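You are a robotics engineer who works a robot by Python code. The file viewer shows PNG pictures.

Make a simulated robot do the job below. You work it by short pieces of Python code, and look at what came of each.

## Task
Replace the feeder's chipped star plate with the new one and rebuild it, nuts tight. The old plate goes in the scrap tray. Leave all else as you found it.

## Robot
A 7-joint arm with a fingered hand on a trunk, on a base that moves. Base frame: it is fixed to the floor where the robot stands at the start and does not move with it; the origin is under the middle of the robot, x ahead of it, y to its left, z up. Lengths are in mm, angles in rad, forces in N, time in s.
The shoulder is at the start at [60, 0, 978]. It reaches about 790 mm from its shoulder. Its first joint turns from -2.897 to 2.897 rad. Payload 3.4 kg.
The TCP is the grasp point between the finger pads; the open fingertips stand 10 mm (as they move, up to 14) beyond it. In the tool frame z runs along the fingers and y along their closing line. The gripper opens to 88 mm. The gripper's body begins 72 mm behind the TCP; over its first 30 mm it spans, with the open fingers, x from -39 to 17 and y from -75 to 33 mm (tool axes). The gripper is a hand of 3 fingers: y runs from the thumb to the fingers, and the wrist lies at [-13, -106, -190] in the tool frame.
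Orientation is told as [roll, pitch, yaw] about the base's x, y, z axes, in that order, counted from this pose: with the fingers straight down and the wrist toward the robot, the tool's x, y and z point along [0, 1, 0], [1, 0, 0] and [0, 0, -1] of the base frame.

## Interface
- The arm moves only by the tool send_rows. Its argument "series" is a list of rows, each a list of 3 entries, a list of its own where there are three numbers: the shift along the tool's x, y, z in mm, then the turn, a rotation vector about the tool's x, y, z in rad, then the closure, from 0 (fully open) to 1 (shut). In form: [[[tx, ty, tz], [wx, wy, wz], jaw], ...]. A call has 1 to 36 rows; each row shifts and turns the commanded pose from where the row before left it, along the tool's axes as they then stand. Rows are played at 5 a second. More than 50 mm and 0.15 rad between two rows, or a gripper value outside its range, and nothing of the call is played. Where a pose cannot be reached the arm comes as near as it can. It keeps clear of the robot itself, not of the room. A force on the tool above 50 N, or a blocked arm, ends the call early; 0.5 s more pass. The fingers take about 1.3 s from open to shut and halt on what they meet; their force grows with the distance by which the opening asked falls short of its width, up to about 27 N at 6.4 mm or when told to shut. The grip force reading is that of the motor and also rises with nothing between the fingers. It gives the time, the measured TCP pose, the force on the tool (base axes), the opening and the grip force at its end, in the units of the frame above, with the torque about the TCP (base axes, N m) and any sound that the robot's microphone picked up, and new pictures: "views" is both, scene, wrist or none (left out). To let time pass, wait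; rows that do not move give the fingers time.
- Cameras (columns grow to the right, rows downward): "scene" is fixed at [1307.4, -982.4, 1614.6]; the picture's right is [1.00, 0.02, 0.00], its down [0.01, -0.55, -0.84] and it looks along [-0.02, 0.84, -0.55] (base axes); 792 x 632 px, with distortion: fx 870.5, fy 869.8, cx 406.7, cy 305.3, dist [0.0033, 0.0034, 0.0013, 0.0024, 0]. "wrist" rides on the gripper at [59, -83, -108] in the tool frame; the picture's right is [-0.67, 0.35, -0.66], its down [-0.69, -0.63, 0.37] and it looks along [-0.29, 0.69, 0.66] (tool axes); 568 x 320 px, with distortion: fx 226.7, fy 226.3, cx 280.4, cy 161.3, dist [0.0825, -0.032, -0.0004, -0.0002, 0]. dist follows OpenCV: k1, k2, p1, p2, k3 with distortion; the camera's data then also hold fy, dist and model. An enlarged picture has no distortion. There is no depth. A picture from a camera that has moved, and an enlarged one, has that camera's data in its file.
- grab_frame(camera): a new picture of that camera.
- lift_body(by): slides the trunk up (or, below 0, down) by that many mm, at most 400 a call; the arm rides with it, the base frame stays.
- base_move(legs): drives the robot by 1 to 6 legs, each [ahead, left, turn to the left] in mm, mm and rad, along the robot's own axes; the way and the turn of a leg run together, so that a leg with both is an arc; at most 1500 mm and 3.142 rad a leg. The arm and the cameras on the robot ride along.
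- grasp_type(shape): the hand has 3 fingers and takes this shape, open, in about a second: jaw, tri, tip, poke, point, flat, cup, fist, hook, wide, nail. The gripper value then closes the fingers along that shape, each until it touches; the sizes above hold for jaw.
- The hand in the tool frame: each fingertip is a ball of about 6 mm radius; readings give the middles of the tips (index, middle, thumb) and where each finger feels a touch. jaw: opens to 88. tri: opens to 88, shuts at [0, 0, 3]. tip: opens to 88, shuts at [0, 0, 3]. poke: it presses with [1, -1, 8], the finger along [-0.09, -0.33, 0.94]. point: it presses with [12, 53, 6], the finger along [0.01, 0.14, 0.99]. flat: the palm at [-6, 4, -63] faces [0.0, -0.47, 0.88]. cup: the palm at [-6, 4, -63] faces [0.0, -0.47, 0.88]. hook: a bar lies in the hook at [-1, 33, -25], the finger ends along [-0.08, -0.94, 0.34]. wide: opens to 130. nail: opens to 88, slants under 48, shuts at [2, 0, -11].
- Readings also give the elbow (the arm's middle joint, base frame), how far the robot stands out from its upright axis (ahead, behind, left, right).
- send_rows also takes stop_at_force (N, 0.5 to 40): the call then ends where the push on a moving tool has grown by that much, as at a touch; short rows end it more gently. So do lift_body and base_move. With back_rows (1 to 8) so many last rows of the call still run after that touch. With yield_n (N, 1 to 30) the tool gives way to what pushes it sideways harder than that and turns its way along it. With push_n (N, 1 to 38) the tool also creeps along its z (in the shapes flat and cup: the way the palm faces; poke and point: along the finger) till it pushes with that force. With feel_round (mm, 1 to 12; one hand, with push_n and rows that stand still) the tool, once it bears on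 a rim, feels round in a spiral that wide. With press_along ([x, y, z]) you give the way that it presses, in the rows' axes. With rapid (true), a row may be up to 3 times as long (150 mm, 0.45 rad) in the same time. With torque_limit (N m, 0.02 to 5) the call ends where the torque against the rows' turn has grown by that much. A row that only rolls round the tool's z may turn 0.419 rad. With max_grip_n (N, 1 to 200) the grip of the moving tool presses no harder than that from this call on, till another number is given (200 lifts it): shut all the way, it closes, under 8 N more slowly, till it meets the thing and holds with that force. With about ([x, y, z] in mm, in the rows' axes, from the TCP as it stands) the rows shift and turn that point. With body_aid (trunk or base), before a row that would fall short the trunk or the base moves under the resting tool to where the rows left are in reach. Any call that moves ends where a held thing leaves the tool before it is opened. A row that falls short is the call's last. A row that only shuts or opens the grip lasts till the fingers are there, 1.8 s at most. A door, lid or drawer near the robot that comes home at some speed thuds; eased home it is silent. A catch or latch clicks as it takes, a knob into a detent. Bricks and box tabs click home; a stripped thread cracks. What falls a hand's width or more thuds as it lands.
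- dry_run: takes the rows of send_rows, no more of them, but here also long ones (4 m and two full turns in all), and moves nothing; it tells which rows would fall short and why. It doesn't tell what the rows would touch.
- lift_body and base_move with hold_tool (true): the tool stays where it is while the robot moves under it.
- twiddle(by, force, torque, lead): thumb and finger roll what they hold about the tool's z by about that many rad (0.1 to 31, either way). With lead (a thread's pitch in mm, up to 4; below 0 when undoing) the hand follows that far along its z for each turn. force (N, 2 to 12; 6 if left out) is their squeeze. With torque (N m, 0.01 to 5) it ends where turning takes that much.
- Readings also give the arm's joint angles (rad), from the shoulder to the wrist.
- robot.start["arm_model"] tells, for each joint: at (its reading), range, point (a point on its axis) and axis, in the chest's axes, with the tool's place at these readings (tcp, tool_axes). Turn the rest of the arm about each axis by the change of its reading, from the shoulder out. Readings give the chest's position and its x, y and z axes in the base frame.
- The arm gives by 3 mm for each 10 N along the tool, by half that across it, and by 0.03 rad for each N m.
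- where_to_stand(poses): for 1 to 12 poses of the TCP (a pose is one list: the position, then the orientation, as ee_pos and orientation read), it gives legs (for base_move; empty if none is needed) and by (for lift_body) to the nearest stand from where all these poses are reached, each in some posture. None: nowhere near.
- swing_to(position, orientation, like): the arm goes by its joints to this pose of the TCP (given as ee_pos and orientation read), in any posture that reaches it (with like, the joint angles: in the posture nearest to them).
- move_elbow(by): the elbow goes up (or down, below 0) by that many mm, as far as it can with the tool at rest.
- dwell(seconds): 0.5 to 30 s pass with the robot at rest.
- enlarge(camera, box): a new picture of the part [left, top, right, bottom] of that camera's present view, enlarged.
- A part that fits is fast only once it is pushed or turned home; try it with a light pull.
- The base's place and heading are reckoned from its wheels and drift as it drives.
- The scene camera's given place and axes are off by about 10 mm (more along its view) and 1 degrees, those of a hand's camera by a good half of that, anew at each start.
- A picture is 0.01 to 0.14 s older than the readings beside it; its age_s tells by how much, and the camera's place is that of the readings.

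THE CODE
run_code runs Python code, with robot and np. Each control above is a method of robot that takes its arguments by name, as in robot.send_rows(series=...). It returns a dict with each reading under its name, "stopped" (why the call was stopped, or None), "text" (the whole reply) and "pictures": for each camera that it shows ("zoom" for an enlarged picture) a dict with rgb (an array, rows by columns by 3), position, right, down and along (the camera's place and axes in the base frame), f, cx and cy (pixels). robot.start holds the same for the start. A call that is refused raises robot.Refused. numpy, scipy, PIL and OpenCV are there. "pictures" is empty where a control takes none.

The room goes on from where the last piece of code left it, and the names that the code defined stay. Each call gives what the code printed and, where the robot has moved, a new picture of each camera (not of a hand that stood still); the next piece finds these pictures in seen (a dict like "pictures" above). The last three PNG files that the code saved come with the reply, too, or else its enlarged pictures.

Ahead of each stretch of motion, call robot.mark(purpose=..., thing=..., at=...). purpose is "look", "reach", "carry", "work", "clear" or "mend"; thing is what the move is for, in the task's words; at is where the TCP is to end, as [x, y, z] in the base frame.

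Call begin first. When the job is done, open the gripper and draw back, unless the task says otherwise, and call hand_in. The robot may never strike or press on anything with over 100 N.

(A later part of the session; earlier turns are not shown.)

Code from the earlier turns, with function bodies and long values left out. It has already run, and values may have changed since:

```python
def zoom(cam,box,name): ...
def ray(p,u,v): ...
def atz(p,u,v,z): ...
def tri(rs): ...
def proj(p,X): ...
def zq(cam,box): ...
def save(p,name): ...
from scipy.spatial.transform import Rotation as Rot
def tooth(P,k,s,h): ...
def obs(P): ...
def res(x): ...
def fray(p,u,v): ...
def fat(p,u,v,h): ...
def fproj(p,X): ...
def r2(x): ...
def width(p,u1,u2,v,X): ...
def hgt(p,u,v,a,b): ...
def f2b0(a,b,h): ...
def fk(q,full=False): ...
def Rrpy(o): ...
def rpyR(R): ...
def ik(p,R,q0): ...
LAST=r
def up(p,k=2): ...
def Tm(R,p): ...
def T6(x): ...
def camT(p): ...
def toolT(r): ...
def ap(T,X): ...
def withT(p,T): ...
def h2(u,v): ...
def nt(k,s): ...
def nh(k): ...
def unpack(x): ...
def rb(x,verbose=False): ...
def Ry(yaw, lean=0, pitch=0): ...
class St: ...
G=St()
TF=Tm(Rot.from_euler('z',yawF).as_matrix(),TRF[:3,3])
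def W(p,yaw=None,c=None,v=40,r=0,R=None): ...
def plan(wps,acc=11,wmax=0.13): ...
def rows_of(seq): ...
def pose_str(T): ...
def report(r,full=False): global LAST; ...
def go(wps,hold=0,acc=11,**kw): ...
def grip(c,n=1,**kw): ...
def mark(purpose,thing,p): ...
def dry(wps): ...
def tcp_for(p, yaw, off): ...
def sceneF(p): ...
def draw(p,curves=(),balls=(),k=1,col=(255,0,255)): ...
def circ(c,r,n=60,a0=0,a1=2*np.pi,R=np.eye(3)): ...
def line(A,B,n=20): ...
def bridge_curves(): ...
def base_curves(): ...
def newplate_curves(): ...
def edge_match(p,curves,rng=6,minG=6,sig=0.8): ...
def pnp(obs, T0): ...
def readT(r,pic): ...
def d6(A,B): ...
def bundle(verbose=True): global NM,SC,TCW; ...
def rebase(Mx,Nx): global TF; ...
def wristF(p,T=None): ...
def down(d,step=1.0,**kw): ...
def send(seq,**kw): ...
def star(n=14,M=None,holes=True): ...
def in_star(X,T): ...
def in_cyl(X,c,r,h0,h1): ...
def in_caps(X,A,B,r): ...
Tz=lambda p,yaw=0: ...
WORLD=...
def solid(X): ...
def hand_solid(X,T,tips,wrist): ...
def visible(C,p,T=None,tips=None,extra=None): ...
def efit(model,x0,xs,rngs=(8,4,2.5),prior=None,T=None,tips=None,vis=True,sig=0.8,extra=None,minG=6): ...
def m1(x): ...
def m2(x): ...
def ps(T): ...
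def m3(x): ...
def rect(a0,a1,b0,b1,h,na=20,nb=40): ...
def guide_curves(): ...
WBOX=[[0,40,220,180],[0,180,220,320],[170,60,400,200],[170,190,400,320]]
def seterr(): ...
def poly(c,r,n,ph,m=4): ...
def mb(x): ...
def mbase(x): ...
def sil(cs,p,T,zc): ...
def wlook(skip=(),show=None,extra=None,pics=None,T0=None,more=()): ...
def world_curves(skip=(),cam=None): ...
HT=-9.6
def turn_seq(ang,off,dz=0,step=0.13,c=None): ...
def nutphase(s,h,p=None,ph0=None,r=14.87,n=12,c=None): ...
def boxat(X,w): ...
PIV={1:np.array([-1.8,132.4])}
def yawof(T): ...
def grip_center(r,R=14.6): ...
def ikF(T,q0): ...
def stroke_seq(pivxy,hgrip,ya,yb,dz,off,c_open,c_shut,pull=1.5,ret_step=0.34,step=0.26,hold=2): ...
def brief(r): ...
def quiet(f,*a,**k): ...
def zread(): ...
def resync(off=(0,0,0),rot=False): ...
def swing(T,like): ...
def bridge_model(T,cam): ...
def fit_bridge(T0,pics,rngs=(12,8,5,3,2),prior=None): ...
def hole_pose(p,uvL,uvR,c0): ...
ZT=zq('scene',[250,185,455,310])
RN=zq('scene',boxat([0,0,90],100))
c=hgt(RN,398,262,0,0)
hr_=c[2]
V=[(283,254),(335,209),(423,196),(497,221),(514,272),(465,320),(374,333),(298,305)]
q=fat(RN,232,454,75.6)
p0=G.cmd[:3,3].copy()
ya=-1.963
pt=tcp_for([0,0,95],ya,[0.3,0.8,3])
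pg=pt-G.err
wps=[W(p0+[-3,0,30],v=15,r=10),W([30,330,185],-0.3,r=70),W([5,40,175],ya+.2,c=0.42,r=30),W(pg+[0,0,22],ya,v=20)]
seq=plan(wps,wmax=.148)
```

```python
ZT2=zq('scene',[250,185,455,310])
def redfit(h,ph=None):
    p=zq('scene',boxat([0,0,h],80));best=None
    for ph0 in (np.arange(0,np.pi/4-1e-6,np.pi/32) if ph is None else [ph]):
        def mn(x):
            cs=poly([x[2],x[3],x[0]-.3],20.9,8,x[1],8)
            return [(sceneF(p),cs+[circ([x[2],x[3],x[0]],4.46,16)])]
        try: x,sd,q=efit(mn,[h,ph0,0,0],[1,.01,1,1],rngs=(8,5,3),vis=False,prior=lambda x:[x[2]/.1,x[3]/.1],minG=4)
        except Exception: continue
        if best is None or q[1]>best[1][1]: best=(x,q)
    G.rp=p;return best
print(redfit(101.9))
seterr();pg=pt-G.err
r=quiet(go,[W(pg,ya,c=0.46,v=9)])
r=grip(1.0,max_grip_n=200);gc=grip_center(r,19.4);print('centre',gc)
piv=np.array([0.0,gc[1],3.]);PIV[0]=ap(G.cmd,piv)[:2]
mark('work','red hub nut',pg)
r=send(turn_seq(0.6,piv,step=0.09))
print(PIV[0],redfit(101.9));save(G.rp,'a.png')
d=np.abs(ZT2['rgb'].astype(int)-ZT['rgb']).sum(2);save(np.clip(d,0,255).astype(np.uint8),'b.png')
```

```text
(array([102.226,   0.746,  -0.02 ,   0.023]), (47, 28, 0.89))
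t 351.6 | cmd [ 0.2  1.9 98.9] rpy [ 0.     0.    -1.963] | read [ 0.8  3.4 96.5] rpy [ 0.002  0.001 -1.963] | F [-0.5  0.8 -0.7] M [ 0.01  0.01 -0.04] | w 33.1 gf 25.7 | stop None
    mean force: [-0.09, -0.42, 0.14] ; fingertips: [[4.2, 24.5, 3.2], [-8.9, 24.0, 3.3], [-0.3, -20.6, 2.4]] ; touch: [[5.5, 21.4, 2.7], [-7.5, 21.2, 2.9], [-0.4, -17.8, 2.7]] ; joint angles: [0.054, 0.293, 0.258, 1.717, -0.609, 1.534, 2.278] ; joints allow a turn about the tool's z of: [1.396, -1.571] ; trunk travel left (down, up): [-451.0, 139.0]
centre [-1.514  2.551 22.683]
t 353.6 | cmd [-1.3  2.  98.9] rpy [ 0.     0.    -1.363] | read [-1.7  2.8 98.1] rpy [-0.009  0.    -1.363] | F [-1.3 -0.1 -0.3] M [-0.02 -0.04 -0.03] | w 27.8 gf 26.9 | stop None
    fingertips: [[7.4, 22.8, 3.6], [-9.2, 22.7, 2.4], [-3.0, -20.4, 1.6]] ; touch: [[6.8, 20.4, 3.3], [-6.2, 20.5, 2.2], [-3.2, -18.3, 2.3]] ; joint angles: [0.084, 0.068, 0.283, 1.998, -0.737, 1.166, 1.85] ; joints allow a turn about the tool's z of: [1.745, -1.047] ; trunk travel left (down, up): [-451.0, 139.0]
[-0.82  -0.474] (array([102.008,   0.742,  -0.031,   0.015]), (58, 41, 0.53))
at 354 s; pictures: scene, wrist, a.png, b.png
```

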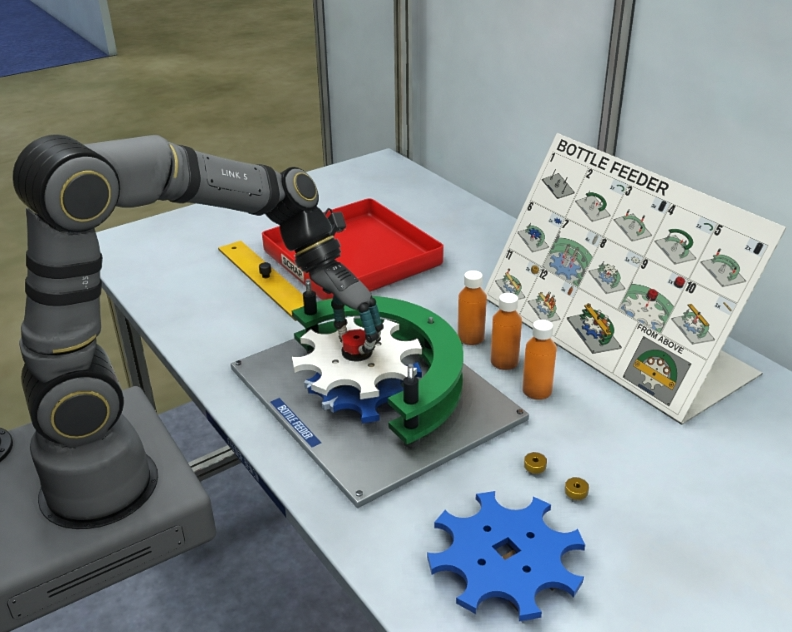

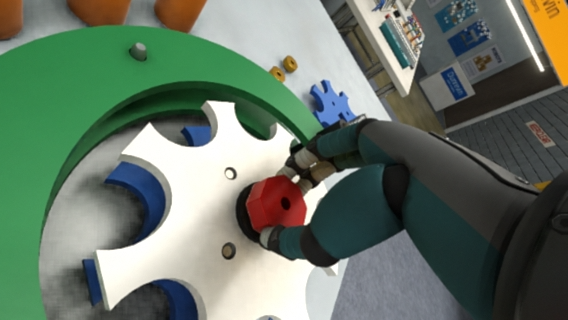

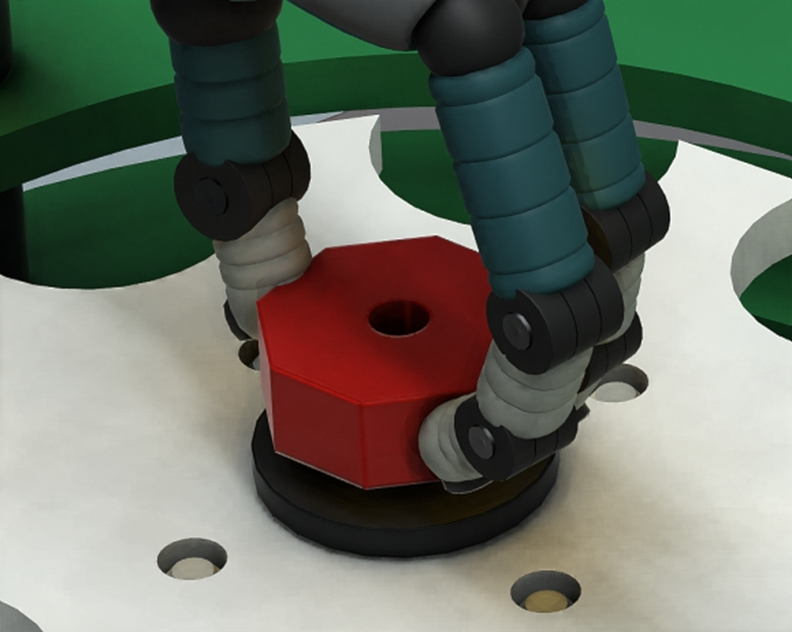

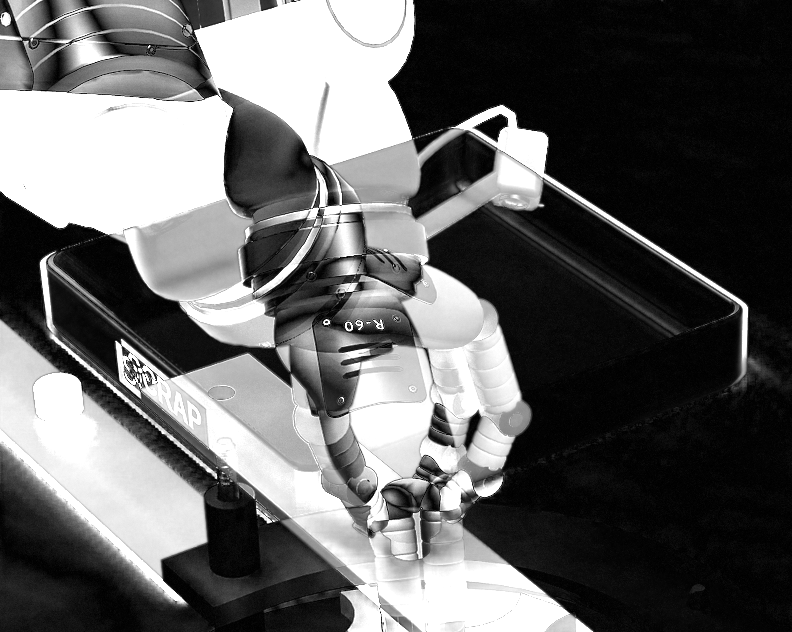

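```python
def resync(off=(0,0,0),rot=False,gain=1.0,verbose=True):
    A_,B_=readT(LAST,zq('wrist',WBOX[0]));F=TF[:3,:3].T@np.array(LAST.get('mean force',LAST['ft_force']))
    p=(A_[:3,3]+B_[:3,3])/2-F*[.15,.15,.3]+off;d=d6(A_,G.cmd)
    if verbose: print('resync',(p-G.cmd[:3,3]).round(1),'rot',d[3:].round(3))
    G.cmd[:3,3]+=gain*(p-G.cmd[:3,3])
    if rot: G.cmd[:3,:3]=Rot.from_rotvec(gain*d[3:]).as_matrix()@G.cmd[:3,:3]
r=send(turn_seq(3.3,[-0.5,1.5,3],dz=.66,step=.24),max_grip_n=10)
b=redfit(102.7);print(b,grip_center(r,19.4),ap(G.cmd,[*grip_center(r,19.4)[:2],3]));save(G.rp,'a.png')
T=wlook(skip=('bridge',))
```

```text
t 357.1 | cmd [-1.5 -1.1 99.6] rpy [0.    0.    1.937] | read [-0.5  0.3 98.7] rpy [-0.001  0.     1.937] | F [3.9 1.9 0.3] M [ 0.03 -0.01 -0.07] | w 33.3 gf 9.8 | stop None
    fingertips: [[5.9, 24.0, 2.6], [-10.3, 24.4, 3.8], [-0.9, -22.1, 2.3]] ; touch: [[5.2, 21.5, 2.6], [-6.4, 20.9, 3.9], [0.1, -18.2, 2.9]] ; joint angles: [-0.241, 0.546, -0.738, 1.485, 0.745, 1.791, -2.541] ; joints allow a turn about the tool's z of: [1.92, -0.698] ; trunk travel left (down, up): [-451.0, 139.0]
(array([102.632,   0.021,  -0.074,   0.023]), (66, 50, 0.53)) [-2.402  1.993 23.64 ] [ 0.074  1.593 96.562]
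TRUE [ 0.7 -2.3 99. ] rpy [-0.003 -0.     1.934] true-cmd [ 2.173 -1.178 -0.601  0.001 -0.003 -0.003] | true-read [ 1.3 -2.6  0.2] [ 0.2 -0.3  0.5] sd [0.02 0.02 0.04] (230, 230, 0.19) coarse [ 1.5  -0.75  1.5 ]
at 357 s; pictures: scene, wrist, a.png
```

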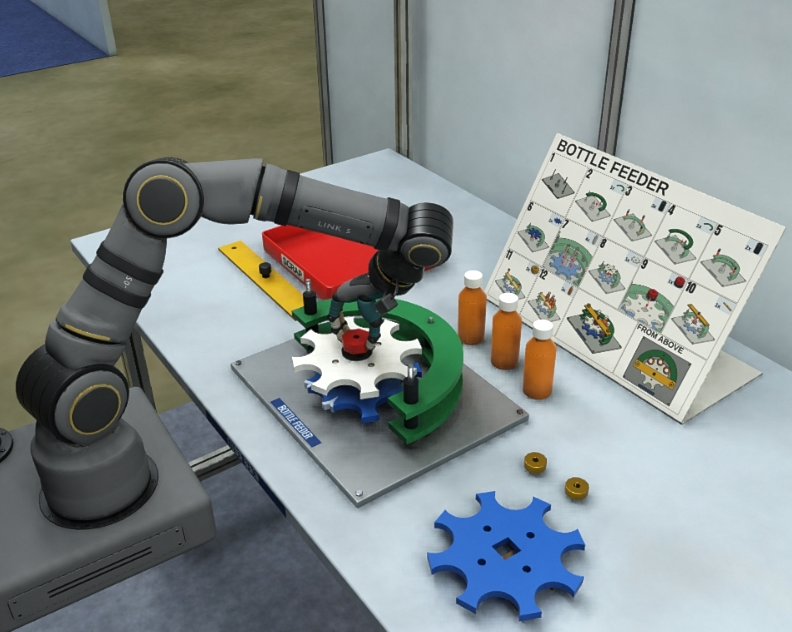

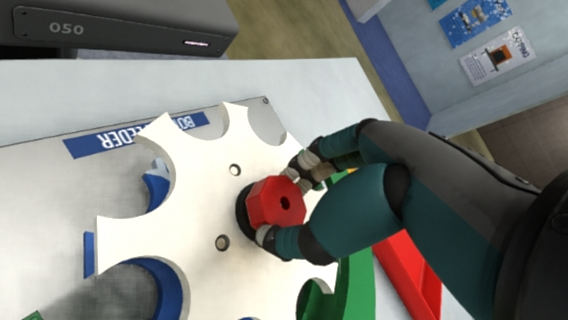

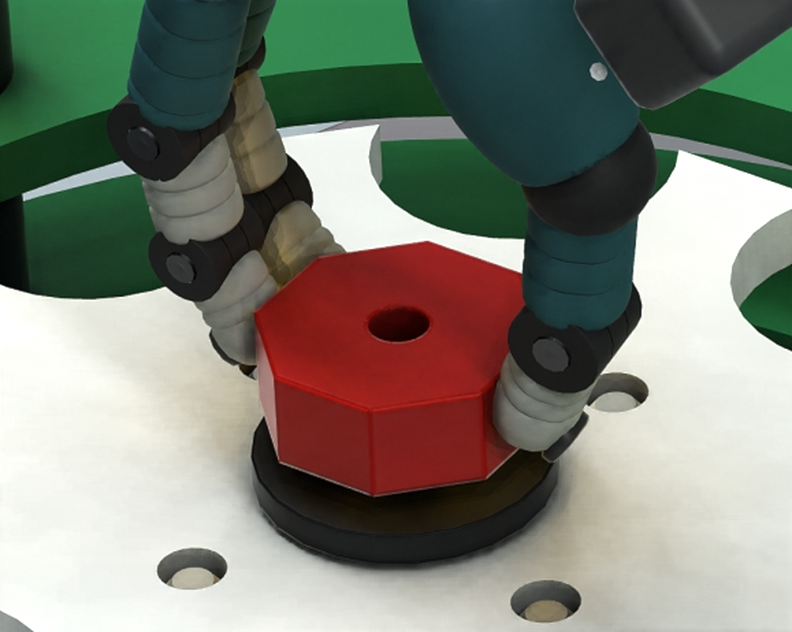

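```python
PIV[0]=np.array([-0.2,0.9]);hn=102.63;ph=0.021;OFFR=np.array([-1.5,0,3.])
for i in range(5):
    resync(gain=0.6,rot=True,verbose=False)
    sq=stroke_seq(PIV[0],hn-6.6,-1.963+ph,1.963+ph,0.78,OFFR,0.44,0.72,pull=0)
    r=quiet(send,sq)
    b=redfit(hn+0.78)
    print(i,brief(r),grip_center(r,19.4).round(1),b,'z',G.cmd[2,3].round(1),zread().round(1),r['joint angles'])
    rise=b[0][0]-hn;hn=b[0][0];ph=(b[0][1]+np.pi/8)%(np.pi/4)-np.pi/8
    if r['stopped'] or not 0.4<rise<1.2: break
save(G.rp,'a.png')
```

```text
0 t 366.5 F [2.4 0.4 1. ] Mz -0.05 w 34.4 gf 9.5 [-2.1 -0.1 23.9] (array([103.402,  -0.022,  -0.047,   0.016]), (67, 48, 0.56)) z 99.8 99.3 [-0.204, 0.532, -0.667, 1.477, 0.696, 1.787, -2.552]
1 t 375.1 F [ 0.1 -1.1  2.5] Mz -0.05 w 34.7 gf 10.1 [-2.2 -0.2 23.9] (array([104.168,   0.693,  -0.195,   0.102]), (64, 44, 0.77)) z 100.6 98.7 [-0.19, 0.517, -0.649, 1.494, 0.702, 1.763, -2.513]
2 t 383.7 F [0.1 0.  3. ] Mz -0.10 w 32.1 gf 9.7 [-1.4  0.1 24. ] (array([104.858,   0.646,  -0.103,   0.048]), (64, 44, 0.83)) z 101.3 100.3 [-0.157, 0.483, -0.613, 1.522, 0.712, 1.726, -2.456]
3 t 392.5 F [2.7 1.3 2.1] Mz -0.04 w 33.3 gf 9.7 [-2.8 -0.1 23.2] (array([105.621,   0.644,  -0.037,   0.003]), (63, 39, 0.75)) z 102.0 101.0 [-0.15, 0.466, -0.604, 1.539, 0.714, 1.707, -2.416]
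4 t 401.1 F [ 1.3 -2.   2.2] Mz -0.03 w 32.4 gf 10.1 [-2.5  0.3 24. ] (array([106.274,   0.619,  -0.077,   0.037]), (62, 37, 0.81)) z 102.8 102.5 [-0.138, 0.452, -0.586, 1.548, 0.705, 1.695, -2.41]
at 401 s; pictures: scene, wrist, a.png
```

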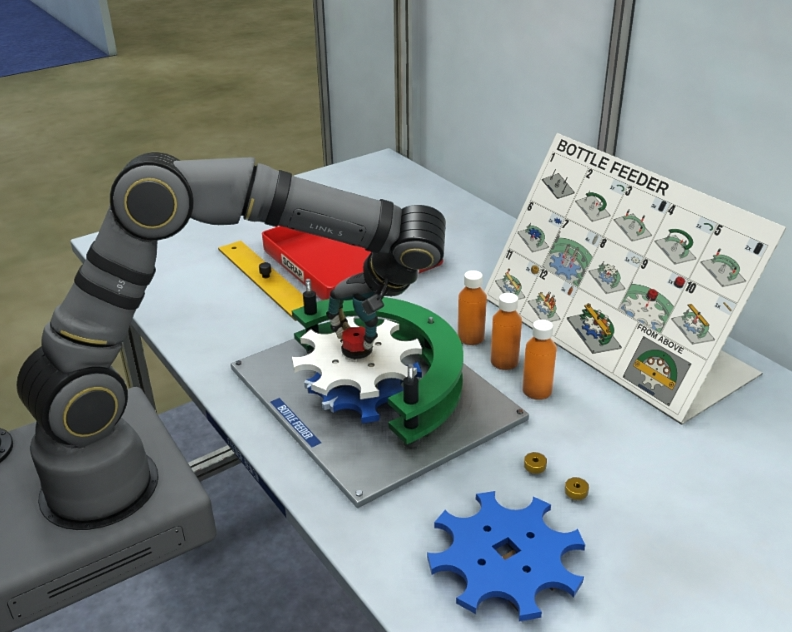

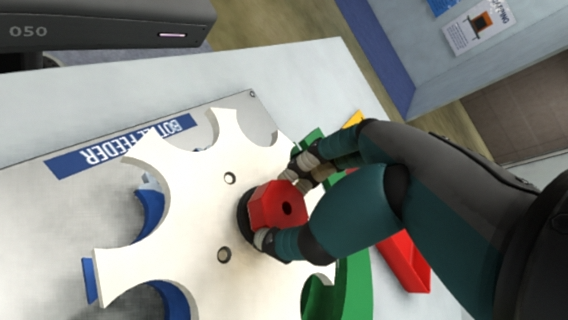

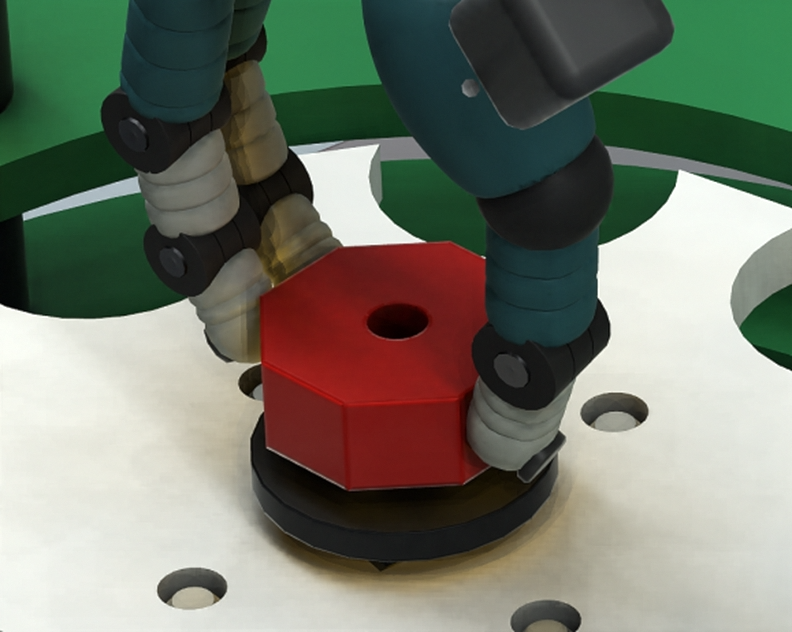

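```python
resync(gain=0.8,rot=True)
sq=stroke_seq(PIV[0],hn-6.2,-1.963+ph,0.3,1.2,OFFR,0.44,0.72,pull=3,hold=3)
r=send(sq)
b=redfit(hn+0.5);b2=redfit(hn+3);print(b,b2);save(G.rp,'a.png')
```

```text
resync [-1.   0.5 -0.9] rot [ 0.001 -0.003  0.003]
t 409.4 | cmd [ -0.6   2.3 107.3] rpy [0.  0.  0.3] | read [  0.2   3.8 105.9] rpy [-0.006  0.005  0.293] | F [ 1.1 -1.2 -1.9] M [-0.02 -0.02  0.  ] | w 32.7 gf 7.3 | stop None
    mean force: [2.38, 0.01, -1.1] ; fingertips: [[5.1, 22.2, 2.7], [-8.8, 22.0, 3.3], [1.3, -24.2, 3.4]] ; touch: [[4.4, 18.7, 3.5], [-8.5, 18.7, 3.2], [0.1, -19.7, 2.7]] ; joint angles: [-0.274, -0.168, -0.518, 2.192, 0.471, 0.599, -0.927] ; joints allow a turn about the tool's z of: [0.349, -2.443] ; trunk travel left (down, up): [-450.0, 140.0]
(array([108.478,   0.375,   0.11 ,  -0.065]), (13, 10, 0.32)) (array([109.437,   0.778,  -0.035,   0.026]), (34, 27, 0.33))
at 409 s; pictures: scene, wrist, a.png
```

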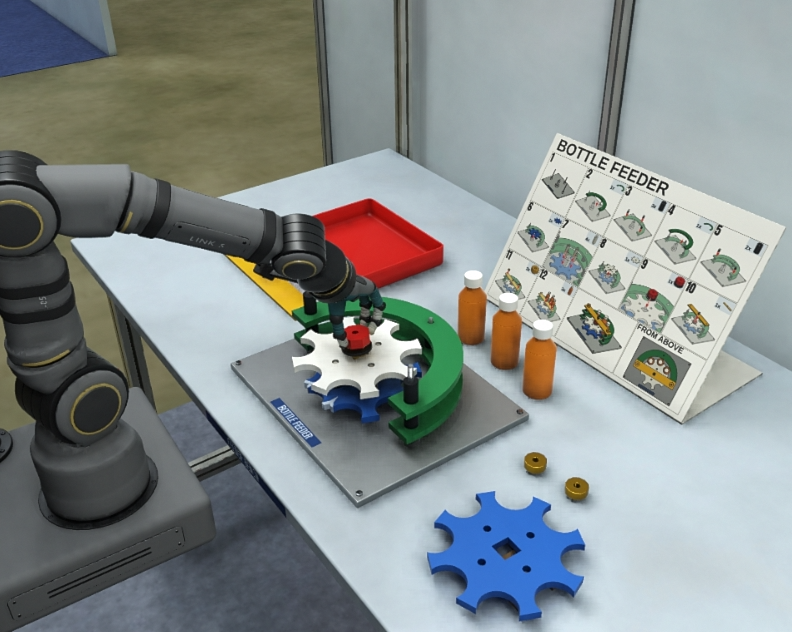

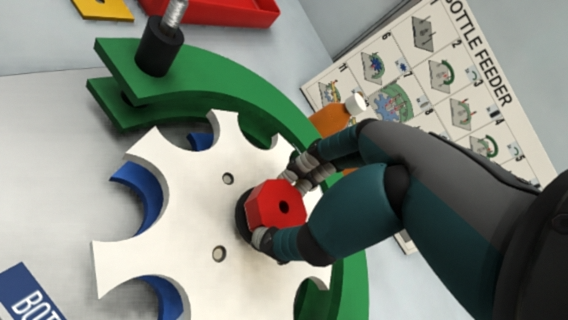

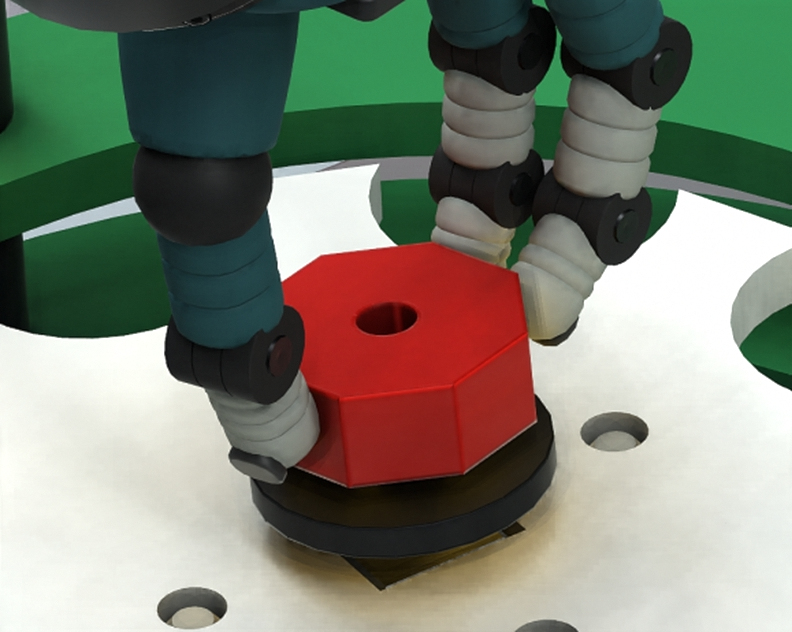

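```python
RSP=np.array([174,-284.]);yw=-0.5
pe=tcp_for([*RSP,HT+19.8],yw,OFFR)
mark('carry','red hub nut',pe)
p0=G.cmd[:3,3].copy()
wps=[W(p0+[1,0.5,18],v=7),W(p0+[5,-5,62],0.15,r=25,v=25),W([125,-200,165],yw+.1,r=70),W(pe+[0,0,70],yw,r=35),W(pe+[0,0,20],v=30),W(pe+[0,0,5],v=10)]
r=send(plan(wps,wmax=0.148))
r=down(11,1.2,stop_at_force=2)
A=zq('scene',boxat([*RSP,10],130));save(A,'a.png')
ST=zq('scene',boxat([0,0,85],90));save(ST,'b.png')
```

```text
t 413.7 | cmd [ 174.7 -282.7   18.2] rpy [ 0.   0.  -0.5] | read [ 172.1 -282.    19.1] rpy [-0.008 -0.001 -0.501] | F [-0.4  0.6  0.3] M [-0.02 -0.04 -0.03] | w 32.1 gf 10.2 | stop None
    fingertips: [[5.9, 22.1, 2.5], [-8.8, 22.0, 3.3], [1.5, -24.6, 3.5]] ; touch: [[6.2, 17.6, 3.1], [-7.9, 17.5, 3.4], [0.7, -21.0, 3.4]] ; joint angles: [0.325, 0.967, -0.438, 0.97, 0.607, 0.651, -0.386] ; joints allow a turn about the tool's z of: [0.873, -0.524] ; trunk travel left (down, up): [-450.0, 140.0]
t 416.1 | cmd [ 174.7 -282.7   11.4] rpy [ 0.   0.  -0.5] | read [ 173.5 -281.8   11.4] rpy [-0.006 -0.001 -0.499] | F [0.  0.  1.2] M [ 0.01 -0.02  0.02] | w 32.8 gf 11.0 | stop stopped in row 9: the force on the tool changed by as much as was asked; the commanded pose now lies on the row's line, as far along as the tool got
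    fingertips: [[5.8, 21.0, 2.8], [-8.8, 22.0, 3.3], [-0.3, -25.3, 2.4]] ; touch: [[5.8, 18.1, 2.6], [-8.0, 18.4, 2.9], [0.4, -20.0, 1.9]] ; joint angles: [0.33, 0.981, -0.433, 0.965, 0.609, 0.641, -0.387] ; joints allow a turn about the tool's z of: [0.873, -0.524] ; trunk travel left (down, up): [-450.0, 140.0] ; stopped in row 9: the force on the tool changed by as much as was asked; the commanded pose now lies on the row's line, as far along as the tool got
at 416 s; pictures: scene, wrist, a.png, b.png
```

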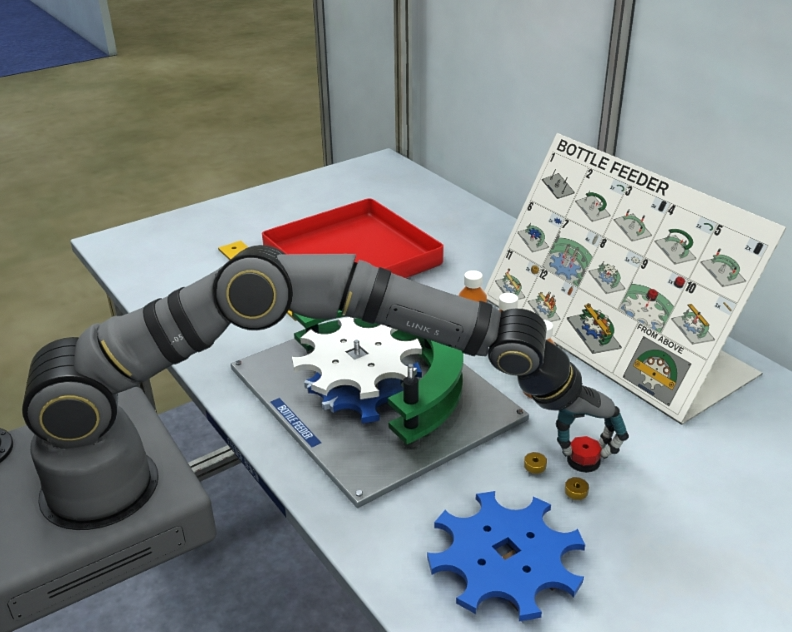

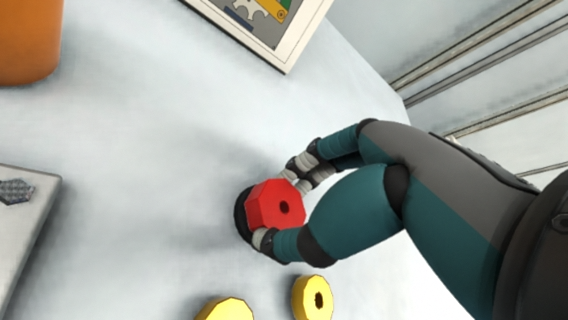

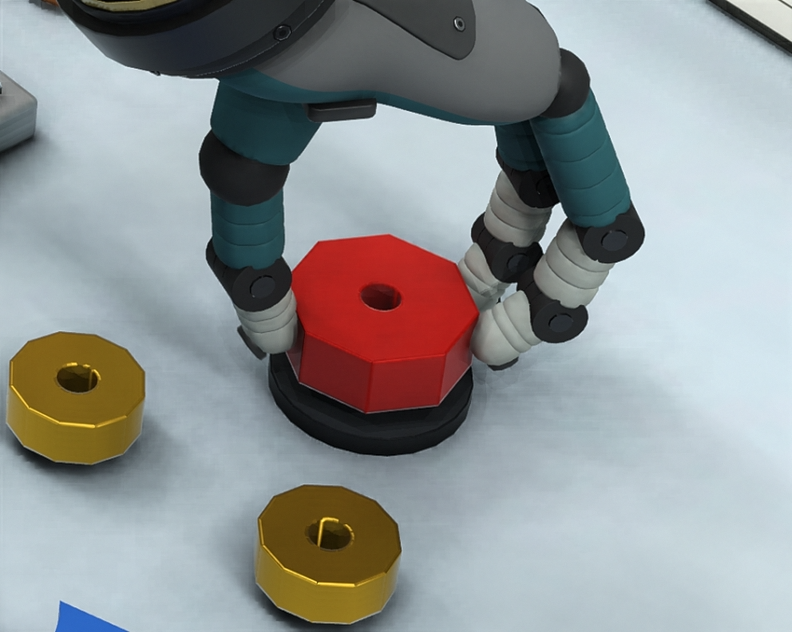

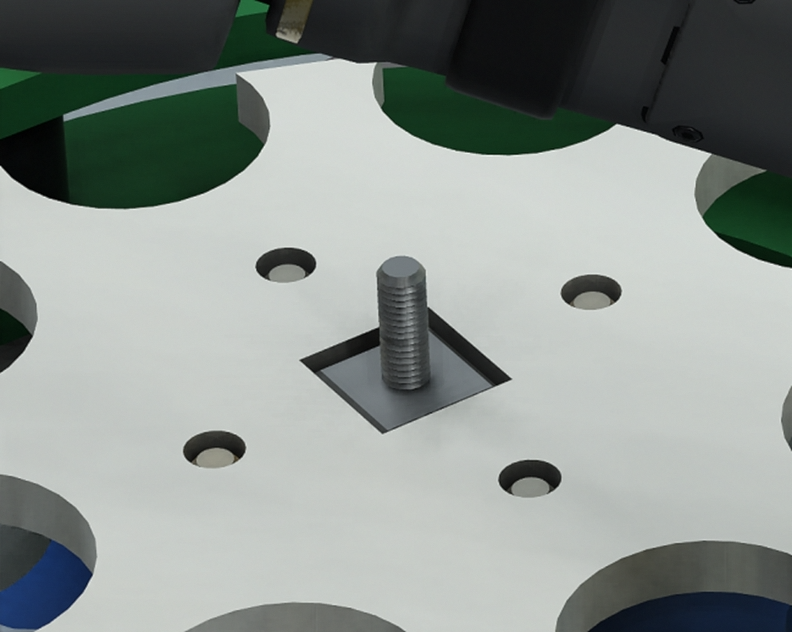

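```python
hs=hgt(ST,401,267,0,0);print('stud top',hs,width(ST,378,428,300,[0,0,90]),width(ST,383,419,267,[0,0,95]));hq=hgt(ST,406,377,0,0);print('square top',hq,[fat(ST,u,v,hq[2])[:2].round(1) for u,v in[(315,373),(496,384)]])
RPUT=G.cmd.copy();WORLD['red']=np.array([172,-284,HT])
p0=G.cmd[:3,3].copy()
mark('clear','red hub nut',p0+[0,0,40])
r=quiet(grip,0.42)
resync(rot=True)
mark('reach','white star plate',[0,2,66])
wps=[W(p0+[0,0,35],v=15,r=10),W([130,-220,170],-0.35,c=0.2,r=70),W([0,3,160],0,c=0.0,r=25),W([0,3,125],v=20)]
r=go(wps)
r=robot.grasp_type(shape='wide');G.c=0;report(r);resync(rot=True)
T=wlook(skip=('bridge',));
A=zq('scene',[265,225,435,385]);B=zq('wrist',[150,70,450,320])
tips=[(ap(T,t),5.5) for t in LAST['fingertips']]
save(draw(sceneF(A),[],tips),'a.png');save(draw(wristF(B,T),[],tips,2),'b.png')
```

```text
stud top [ 0.028 -0.017 95.493] 7.883723977107721 5.663592882488398
square top [-0.035  0.021 74.036] [array([-11.1,   9.5]), array([ 10.5, -10. ])]
resync [-1.4  0.3 -0.7] rot [-0.007  0.    -0.001]
t 421.3 | cmd [  0.   3. 125.] rpy [0. 0. 0.] | read [  0.5   2.6 129. ] rpy [0.003 0.004 0.002] | F [ 0.5 -0.3  0.2] M [ 0.04 -0.03 -0.01] | w 87.8 gf 0.1 | stop None
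    fingertips: [[5.7, 48.9, 2.0], [-8.6, 50.3, 4.4], [-0.4, -50.6, 0.3]] ; joint angles: [-0.11, -0.234, -0.272, 2.194, 0.136, 0.548, -0.311] ; joints allow a turn about the tool's z of: [3.142, -2.793] ; trunk travel left (down, up): [-450.0, 140.0]
t 422.2 | cmd [  0.   3. 125.] rpy [0. 0. 0.] | read [  0.6   2.5 129.1] rpy [0.003 0.004 0.002] | F [-0.1  0.8 -0.2] M [ 0.01  0.02 -0.02] | w 127.0 gf 0.1 | stop None
    fingertips: [[4.9, 71.3, -12.4], [-8.8, 67.7, -9.7], [-1.7, -70.3, -12.2]] ; joint angles: [-0.11, -0.234, -0.272, 2.194, 0.136, 0.548, -0.311] ; trunk travel left (down, up): [-450.0, 140.0]
resync [ 1.3 -0.6  3.6] rot [0.003 0.004 0.002]
TRUE [  0.9   2.  128.1] rpy [ 0.003  0.    -0.002] true-cmd [-0.38  -0.39  -0.563 -0.    -0.004 -0.004] | true-read [ 0.3 -0.5 -1.1] [-1.  -0.5  0.1] sd [0.02 0.02 0.03] (535, 526, 0.17) coarse [0.   0.75 0.  ]
at 422 s; pictures: scene, wrist, a.png, b.png
```

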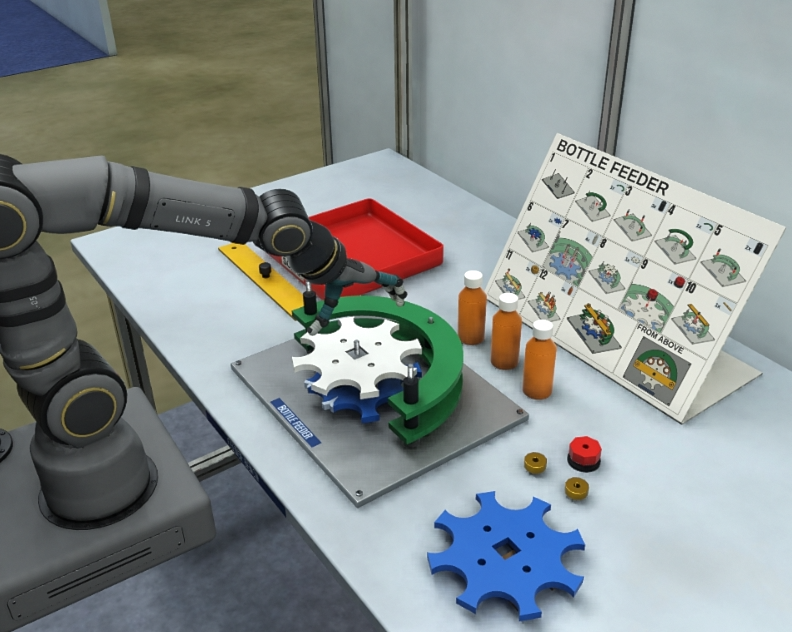

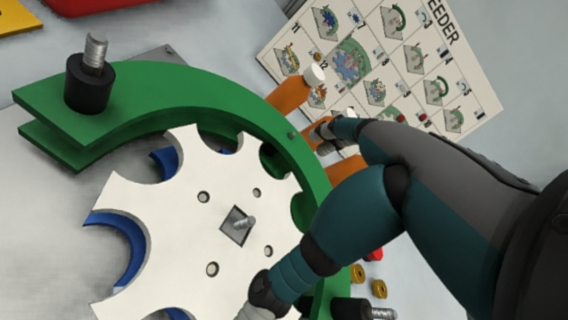

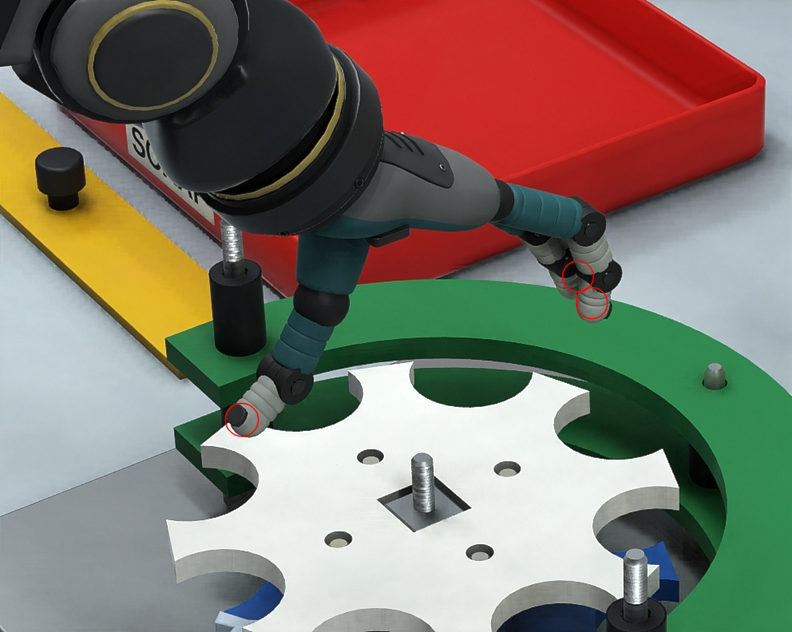

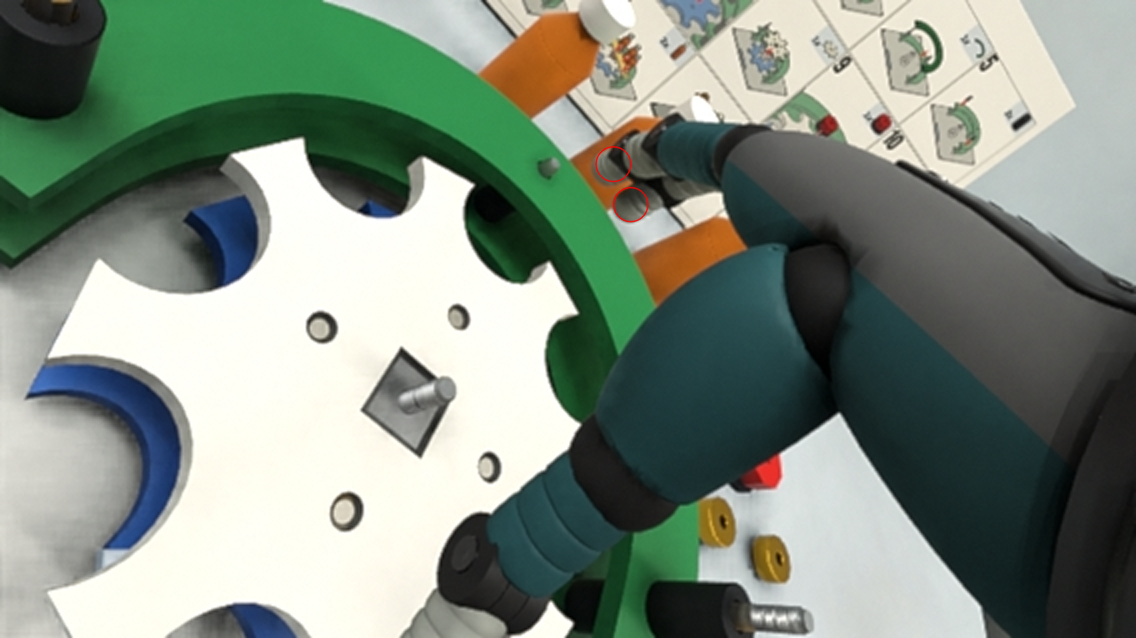

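```python
seterr()
r=robot.grasp_type(shape='jaw');G.c=0
pt=np.array([0,-56.5,74.2]);pg=pt-G.err
mark('reach','white star plate',pg)
r=go([W(pg+[0,0,38],0,r=15,v=25),W(pg+[0,0,16],v=12)])
T=wlook(skip=('bridge',));seterr();pg=pt-G.err
r=go([W(pg,v=7)])
T=wlook(skip=('bridge',));print(pt)
A=zq('scene',boxat([0,-50,85],140));B=zq('wrist',[150,90,400,320])
tips=[(ap(T,t),5.5) for t in LAST['fingertips']]
save(draw(sceneF(A),[],tips),'a.png');save(draw(wristF(B,T),[],tips,2),'b.png')
```

```text
t 424.7 | cmd [  0.4 -56.1  90.8] rpy [0. 0. 0.] | read [  0.9 -53.3  89.7] rpy [-0.003 -0.003 -0.009] | F [0.  0.  0.3] M [ 0.   -0.01  0.02] | w 81.7 gf 0.1 | stop None
    fingertips: [[4.7, 48.7, 2.2], [-9.2, 50.5, 3.2], [0.7, -51.0, 0.8]] ; joint angles: [-0.154, -0.12, -0.511, 2.213, 0.422, 0.463, -0.735] ; joints allow a turn about the tool's z of: [0.0, -2.618] ; trunk travel left (down, up): [-450.0, 140.0]
TRUE [ -0.2 -54.6  89.2] rpy [-0.004 -0.007 -0.011] true-cmd [-0.571  1.491 -1.584 -0.004 -0.007 -0.011] | true-read [-1.1 -1.3 -0.6] [-0.9  0.3 -0.8] sd [0.01 0.02 0.03] (351, 349, 0.2) coarse [-0.75  0.75  0.  ]
t 428.1 | cmd [  0.6 -58.   75.8] rpy [0. 0. 0.] | read [  0.7 -56.8  75. ] rpy [-0.003 -0.005 -0.007] | F [-0.9  0.1 -0.6] M [ 0.01  0.   -0.01] | w 81.7 gf 0.1 | stop None
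    fingertips: [[4.7, 48.7, 2.2], [-9.2, 50.5, 3.2], [0.7, -51.0, 0.8]] ; joint angles: [-0.168, -0.086, -0.543, 2.232, 0.513, 0.429, -0.833] ; joints allow a turn about the tool's z of: [0.0, -3.142] ; trunk travel left (down, up): [-450.0, 140.0]
TRUE [  0.1 -57.5  75. ] rpy [-0.002 -0.007 -0.011] true-cmd [-0.434  0.528 -0.791 -0.003 -0.007 -0.011] | true-read [-0.6 -0.7 -0.1] [ 1.  -0.1 -0.2] sd [0.01 0.02 0.03] (283, 279, 0.19) coarse [ 0.75 -1.5   0.75]
[  0.  -56.5  74.2]
at 431 s; pictures: scene, wrist, a.png, b.png
```

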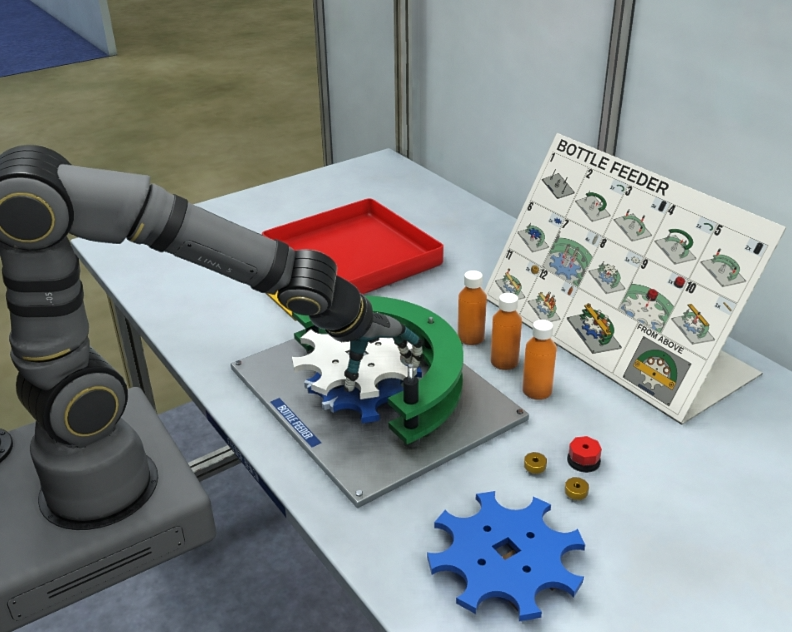

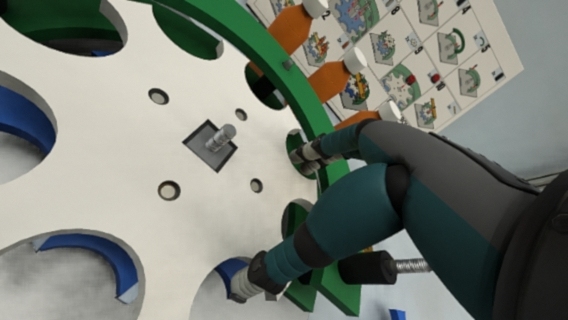

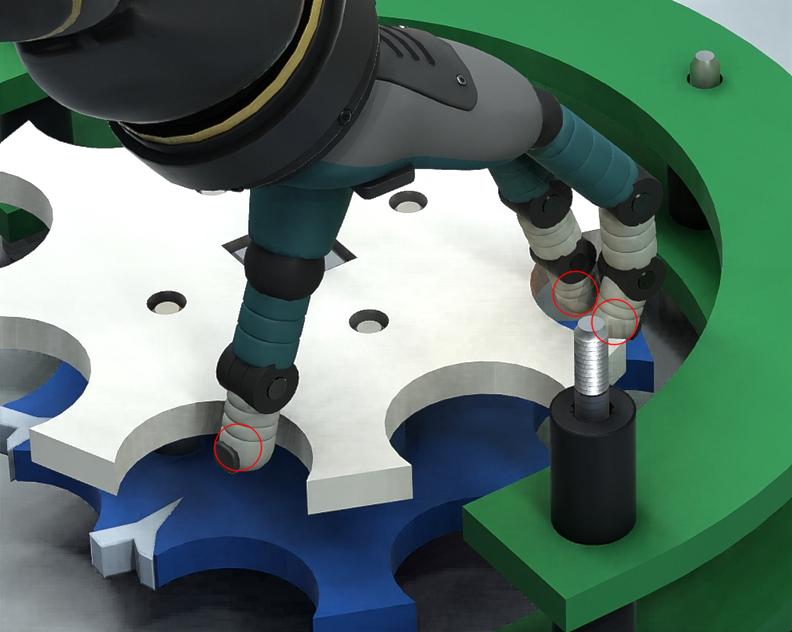

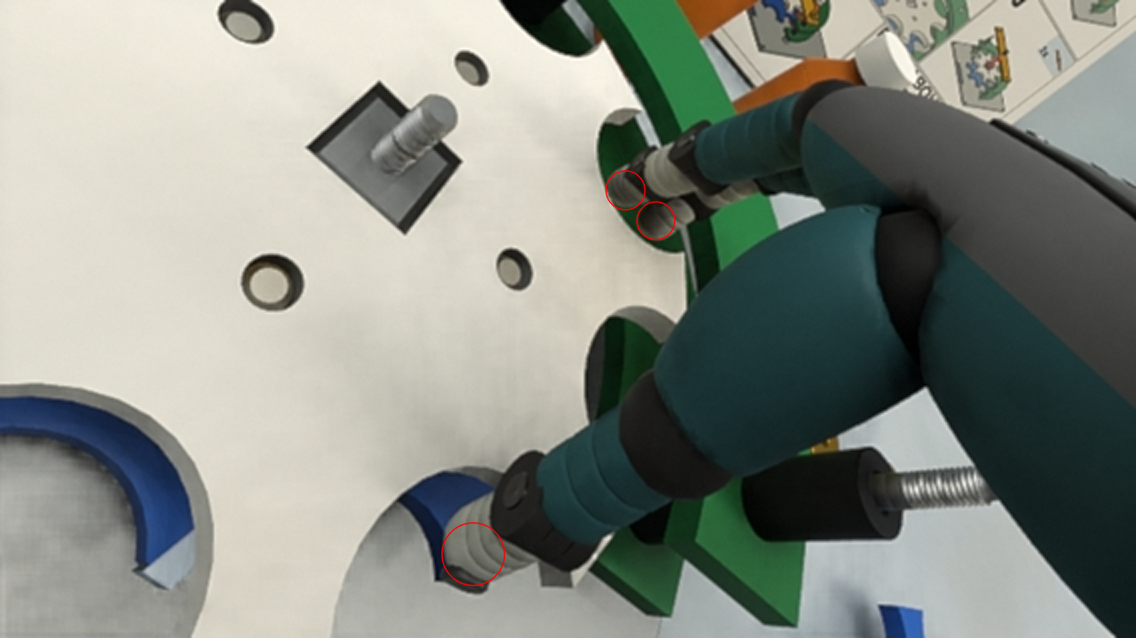

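```python
def fit_plate(T0,pics,name,rngs=(10,6,4,2.5),prior=None,quiet_=False):
    keep=WORLD['plates'].pop(name);cs0=star(16)
    mod=lambda x:[(p,[ap(T0@T6(x),c) for c in cs0]) for p in pics]
    try: x,sd,q=efit(mod,np.zeros(6),[1,1,1,.01,.01,.01],rngs=rngs,T=G.true,tips=LAST['fingertips'],prior=prior or (lambda x:np.r_[x[:3]/5,x[3:]/.05]))
    finally: WORLD['plates'][name]=keep
    T=T0@T6(x)
    if not quiet_: print(name,ps(T),sd.round(3),q)
    G.q=q;return T
r=quiet(go,[W(G.cmd[:3,3]+[-0.5,0.8,-0.8],c=0.1,v=4)])
r=grip(0.6,max_grip_n=200)
r=grip(0.6)
p0=G.cmd[:3,3].copy();GRW=G.cmd.copy()
mark('carry','white star plate',p0+[0,0,12])
r=go([W(p0+[0,0,12],v=4)],hold=2,stop_at_force=10)
A=zq('scene',boxat([0,-10,85],170));B=zq('wrist',[100,60,400,320])
save(A,'a.png');save(up(B),'b.png')
```

```text
t 435.1 | cmd [  0.1 -57.2  75. ] rpy [0. 0. 0.] | read [  1.1 -55.1  74.4] rpy [ 0.001 -0.008 -0.01 ] | F [ 1.8 -1.3  2.2] M [ 0.04 -0.13 -0.05] | w 78.6 gf 26.6 | stop None
    mean force: [1.19, -0.84, 2.92] ; fingertips: [[4.1, 41.4, 5.3], [-8.7, 41.2, 3.6], [0.1, -42.0, 3.3]] ; touch: [[4.6, 36.8, 0.8], [-10.0, 36.8, 4.3], [0.4, -38.4, 0.2]] ; joint angles: [-0.169, -0.091, -0.541, 2.236, 0.511, 0.424, -0.827] ; joints allow a turn about the tool's z of: [0.0, -3.142] ; trunk travel left (down, up): [-450.0, 140.0]
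t 435.4 | cmd [  0.1 -57.2  75. ] rpy [0. 0. 0.] | read [  1.1 -55.2  74.5] rpy [ 0.001 -0.008 -0.01 ] | F [ 1.  -1.7  1.7] M [ 0.06 -0.11 -0.08] | w 78.6 gf 26.9 | stop None
    mean force: [1.41, -0.55, 2.61] ; fingertips: [[4.1, 41.4, 5.3], [-8.7, 41.2, 3.6], [-0.4, -41.4, 3.5]] ; touch: [[4.9, 37.1, 0.8], [-10.1, 36.8, 4.0], [-0.2, -38.7, 0.5]] ; joint angles: [-0.169, -0.091, -0.541, 2.236, 0.511, 0.424, -0.827] ; joints allow a turn about the tool's z of: [0.0, -3.142] ; trunk travel left (down, up): [-450.0, 140.0]
t 436.8 | cmd [  0.1 -57.2  87. ] rpy [0. 0. 0.] | read [  0.  -54.7  85.6] rpy [-0.001 -0.004 -0.011] | F [ 1.5 -0.5 -0.3] M [-0.01 -0.02 -0.12] | w 78.6 gf 26.9 | stop None
    mean force: [1.52, 1.6, -0.72] ; fingertips: [[4.1, 41.4, 5.3], [-8.7, 41.2, 3.6], [-0.4, -41.4, 3.5]] ; touch: [[4.2, 37.7, 2.8], [-9.5, 37.9, 3.6], [0.6, -37.5, 1.0]] ; joint angles: [-0.154, -0.113, -0.518, 2.22, 0.44, 0.452, -0.754] ; joints allow a turn about the tool's z of: [0.0, -2.618] ; trunk travel left (down, up): [-450.0, 140.0]
at 437 s; pictures: scene, wrist, a.png, b.png
```

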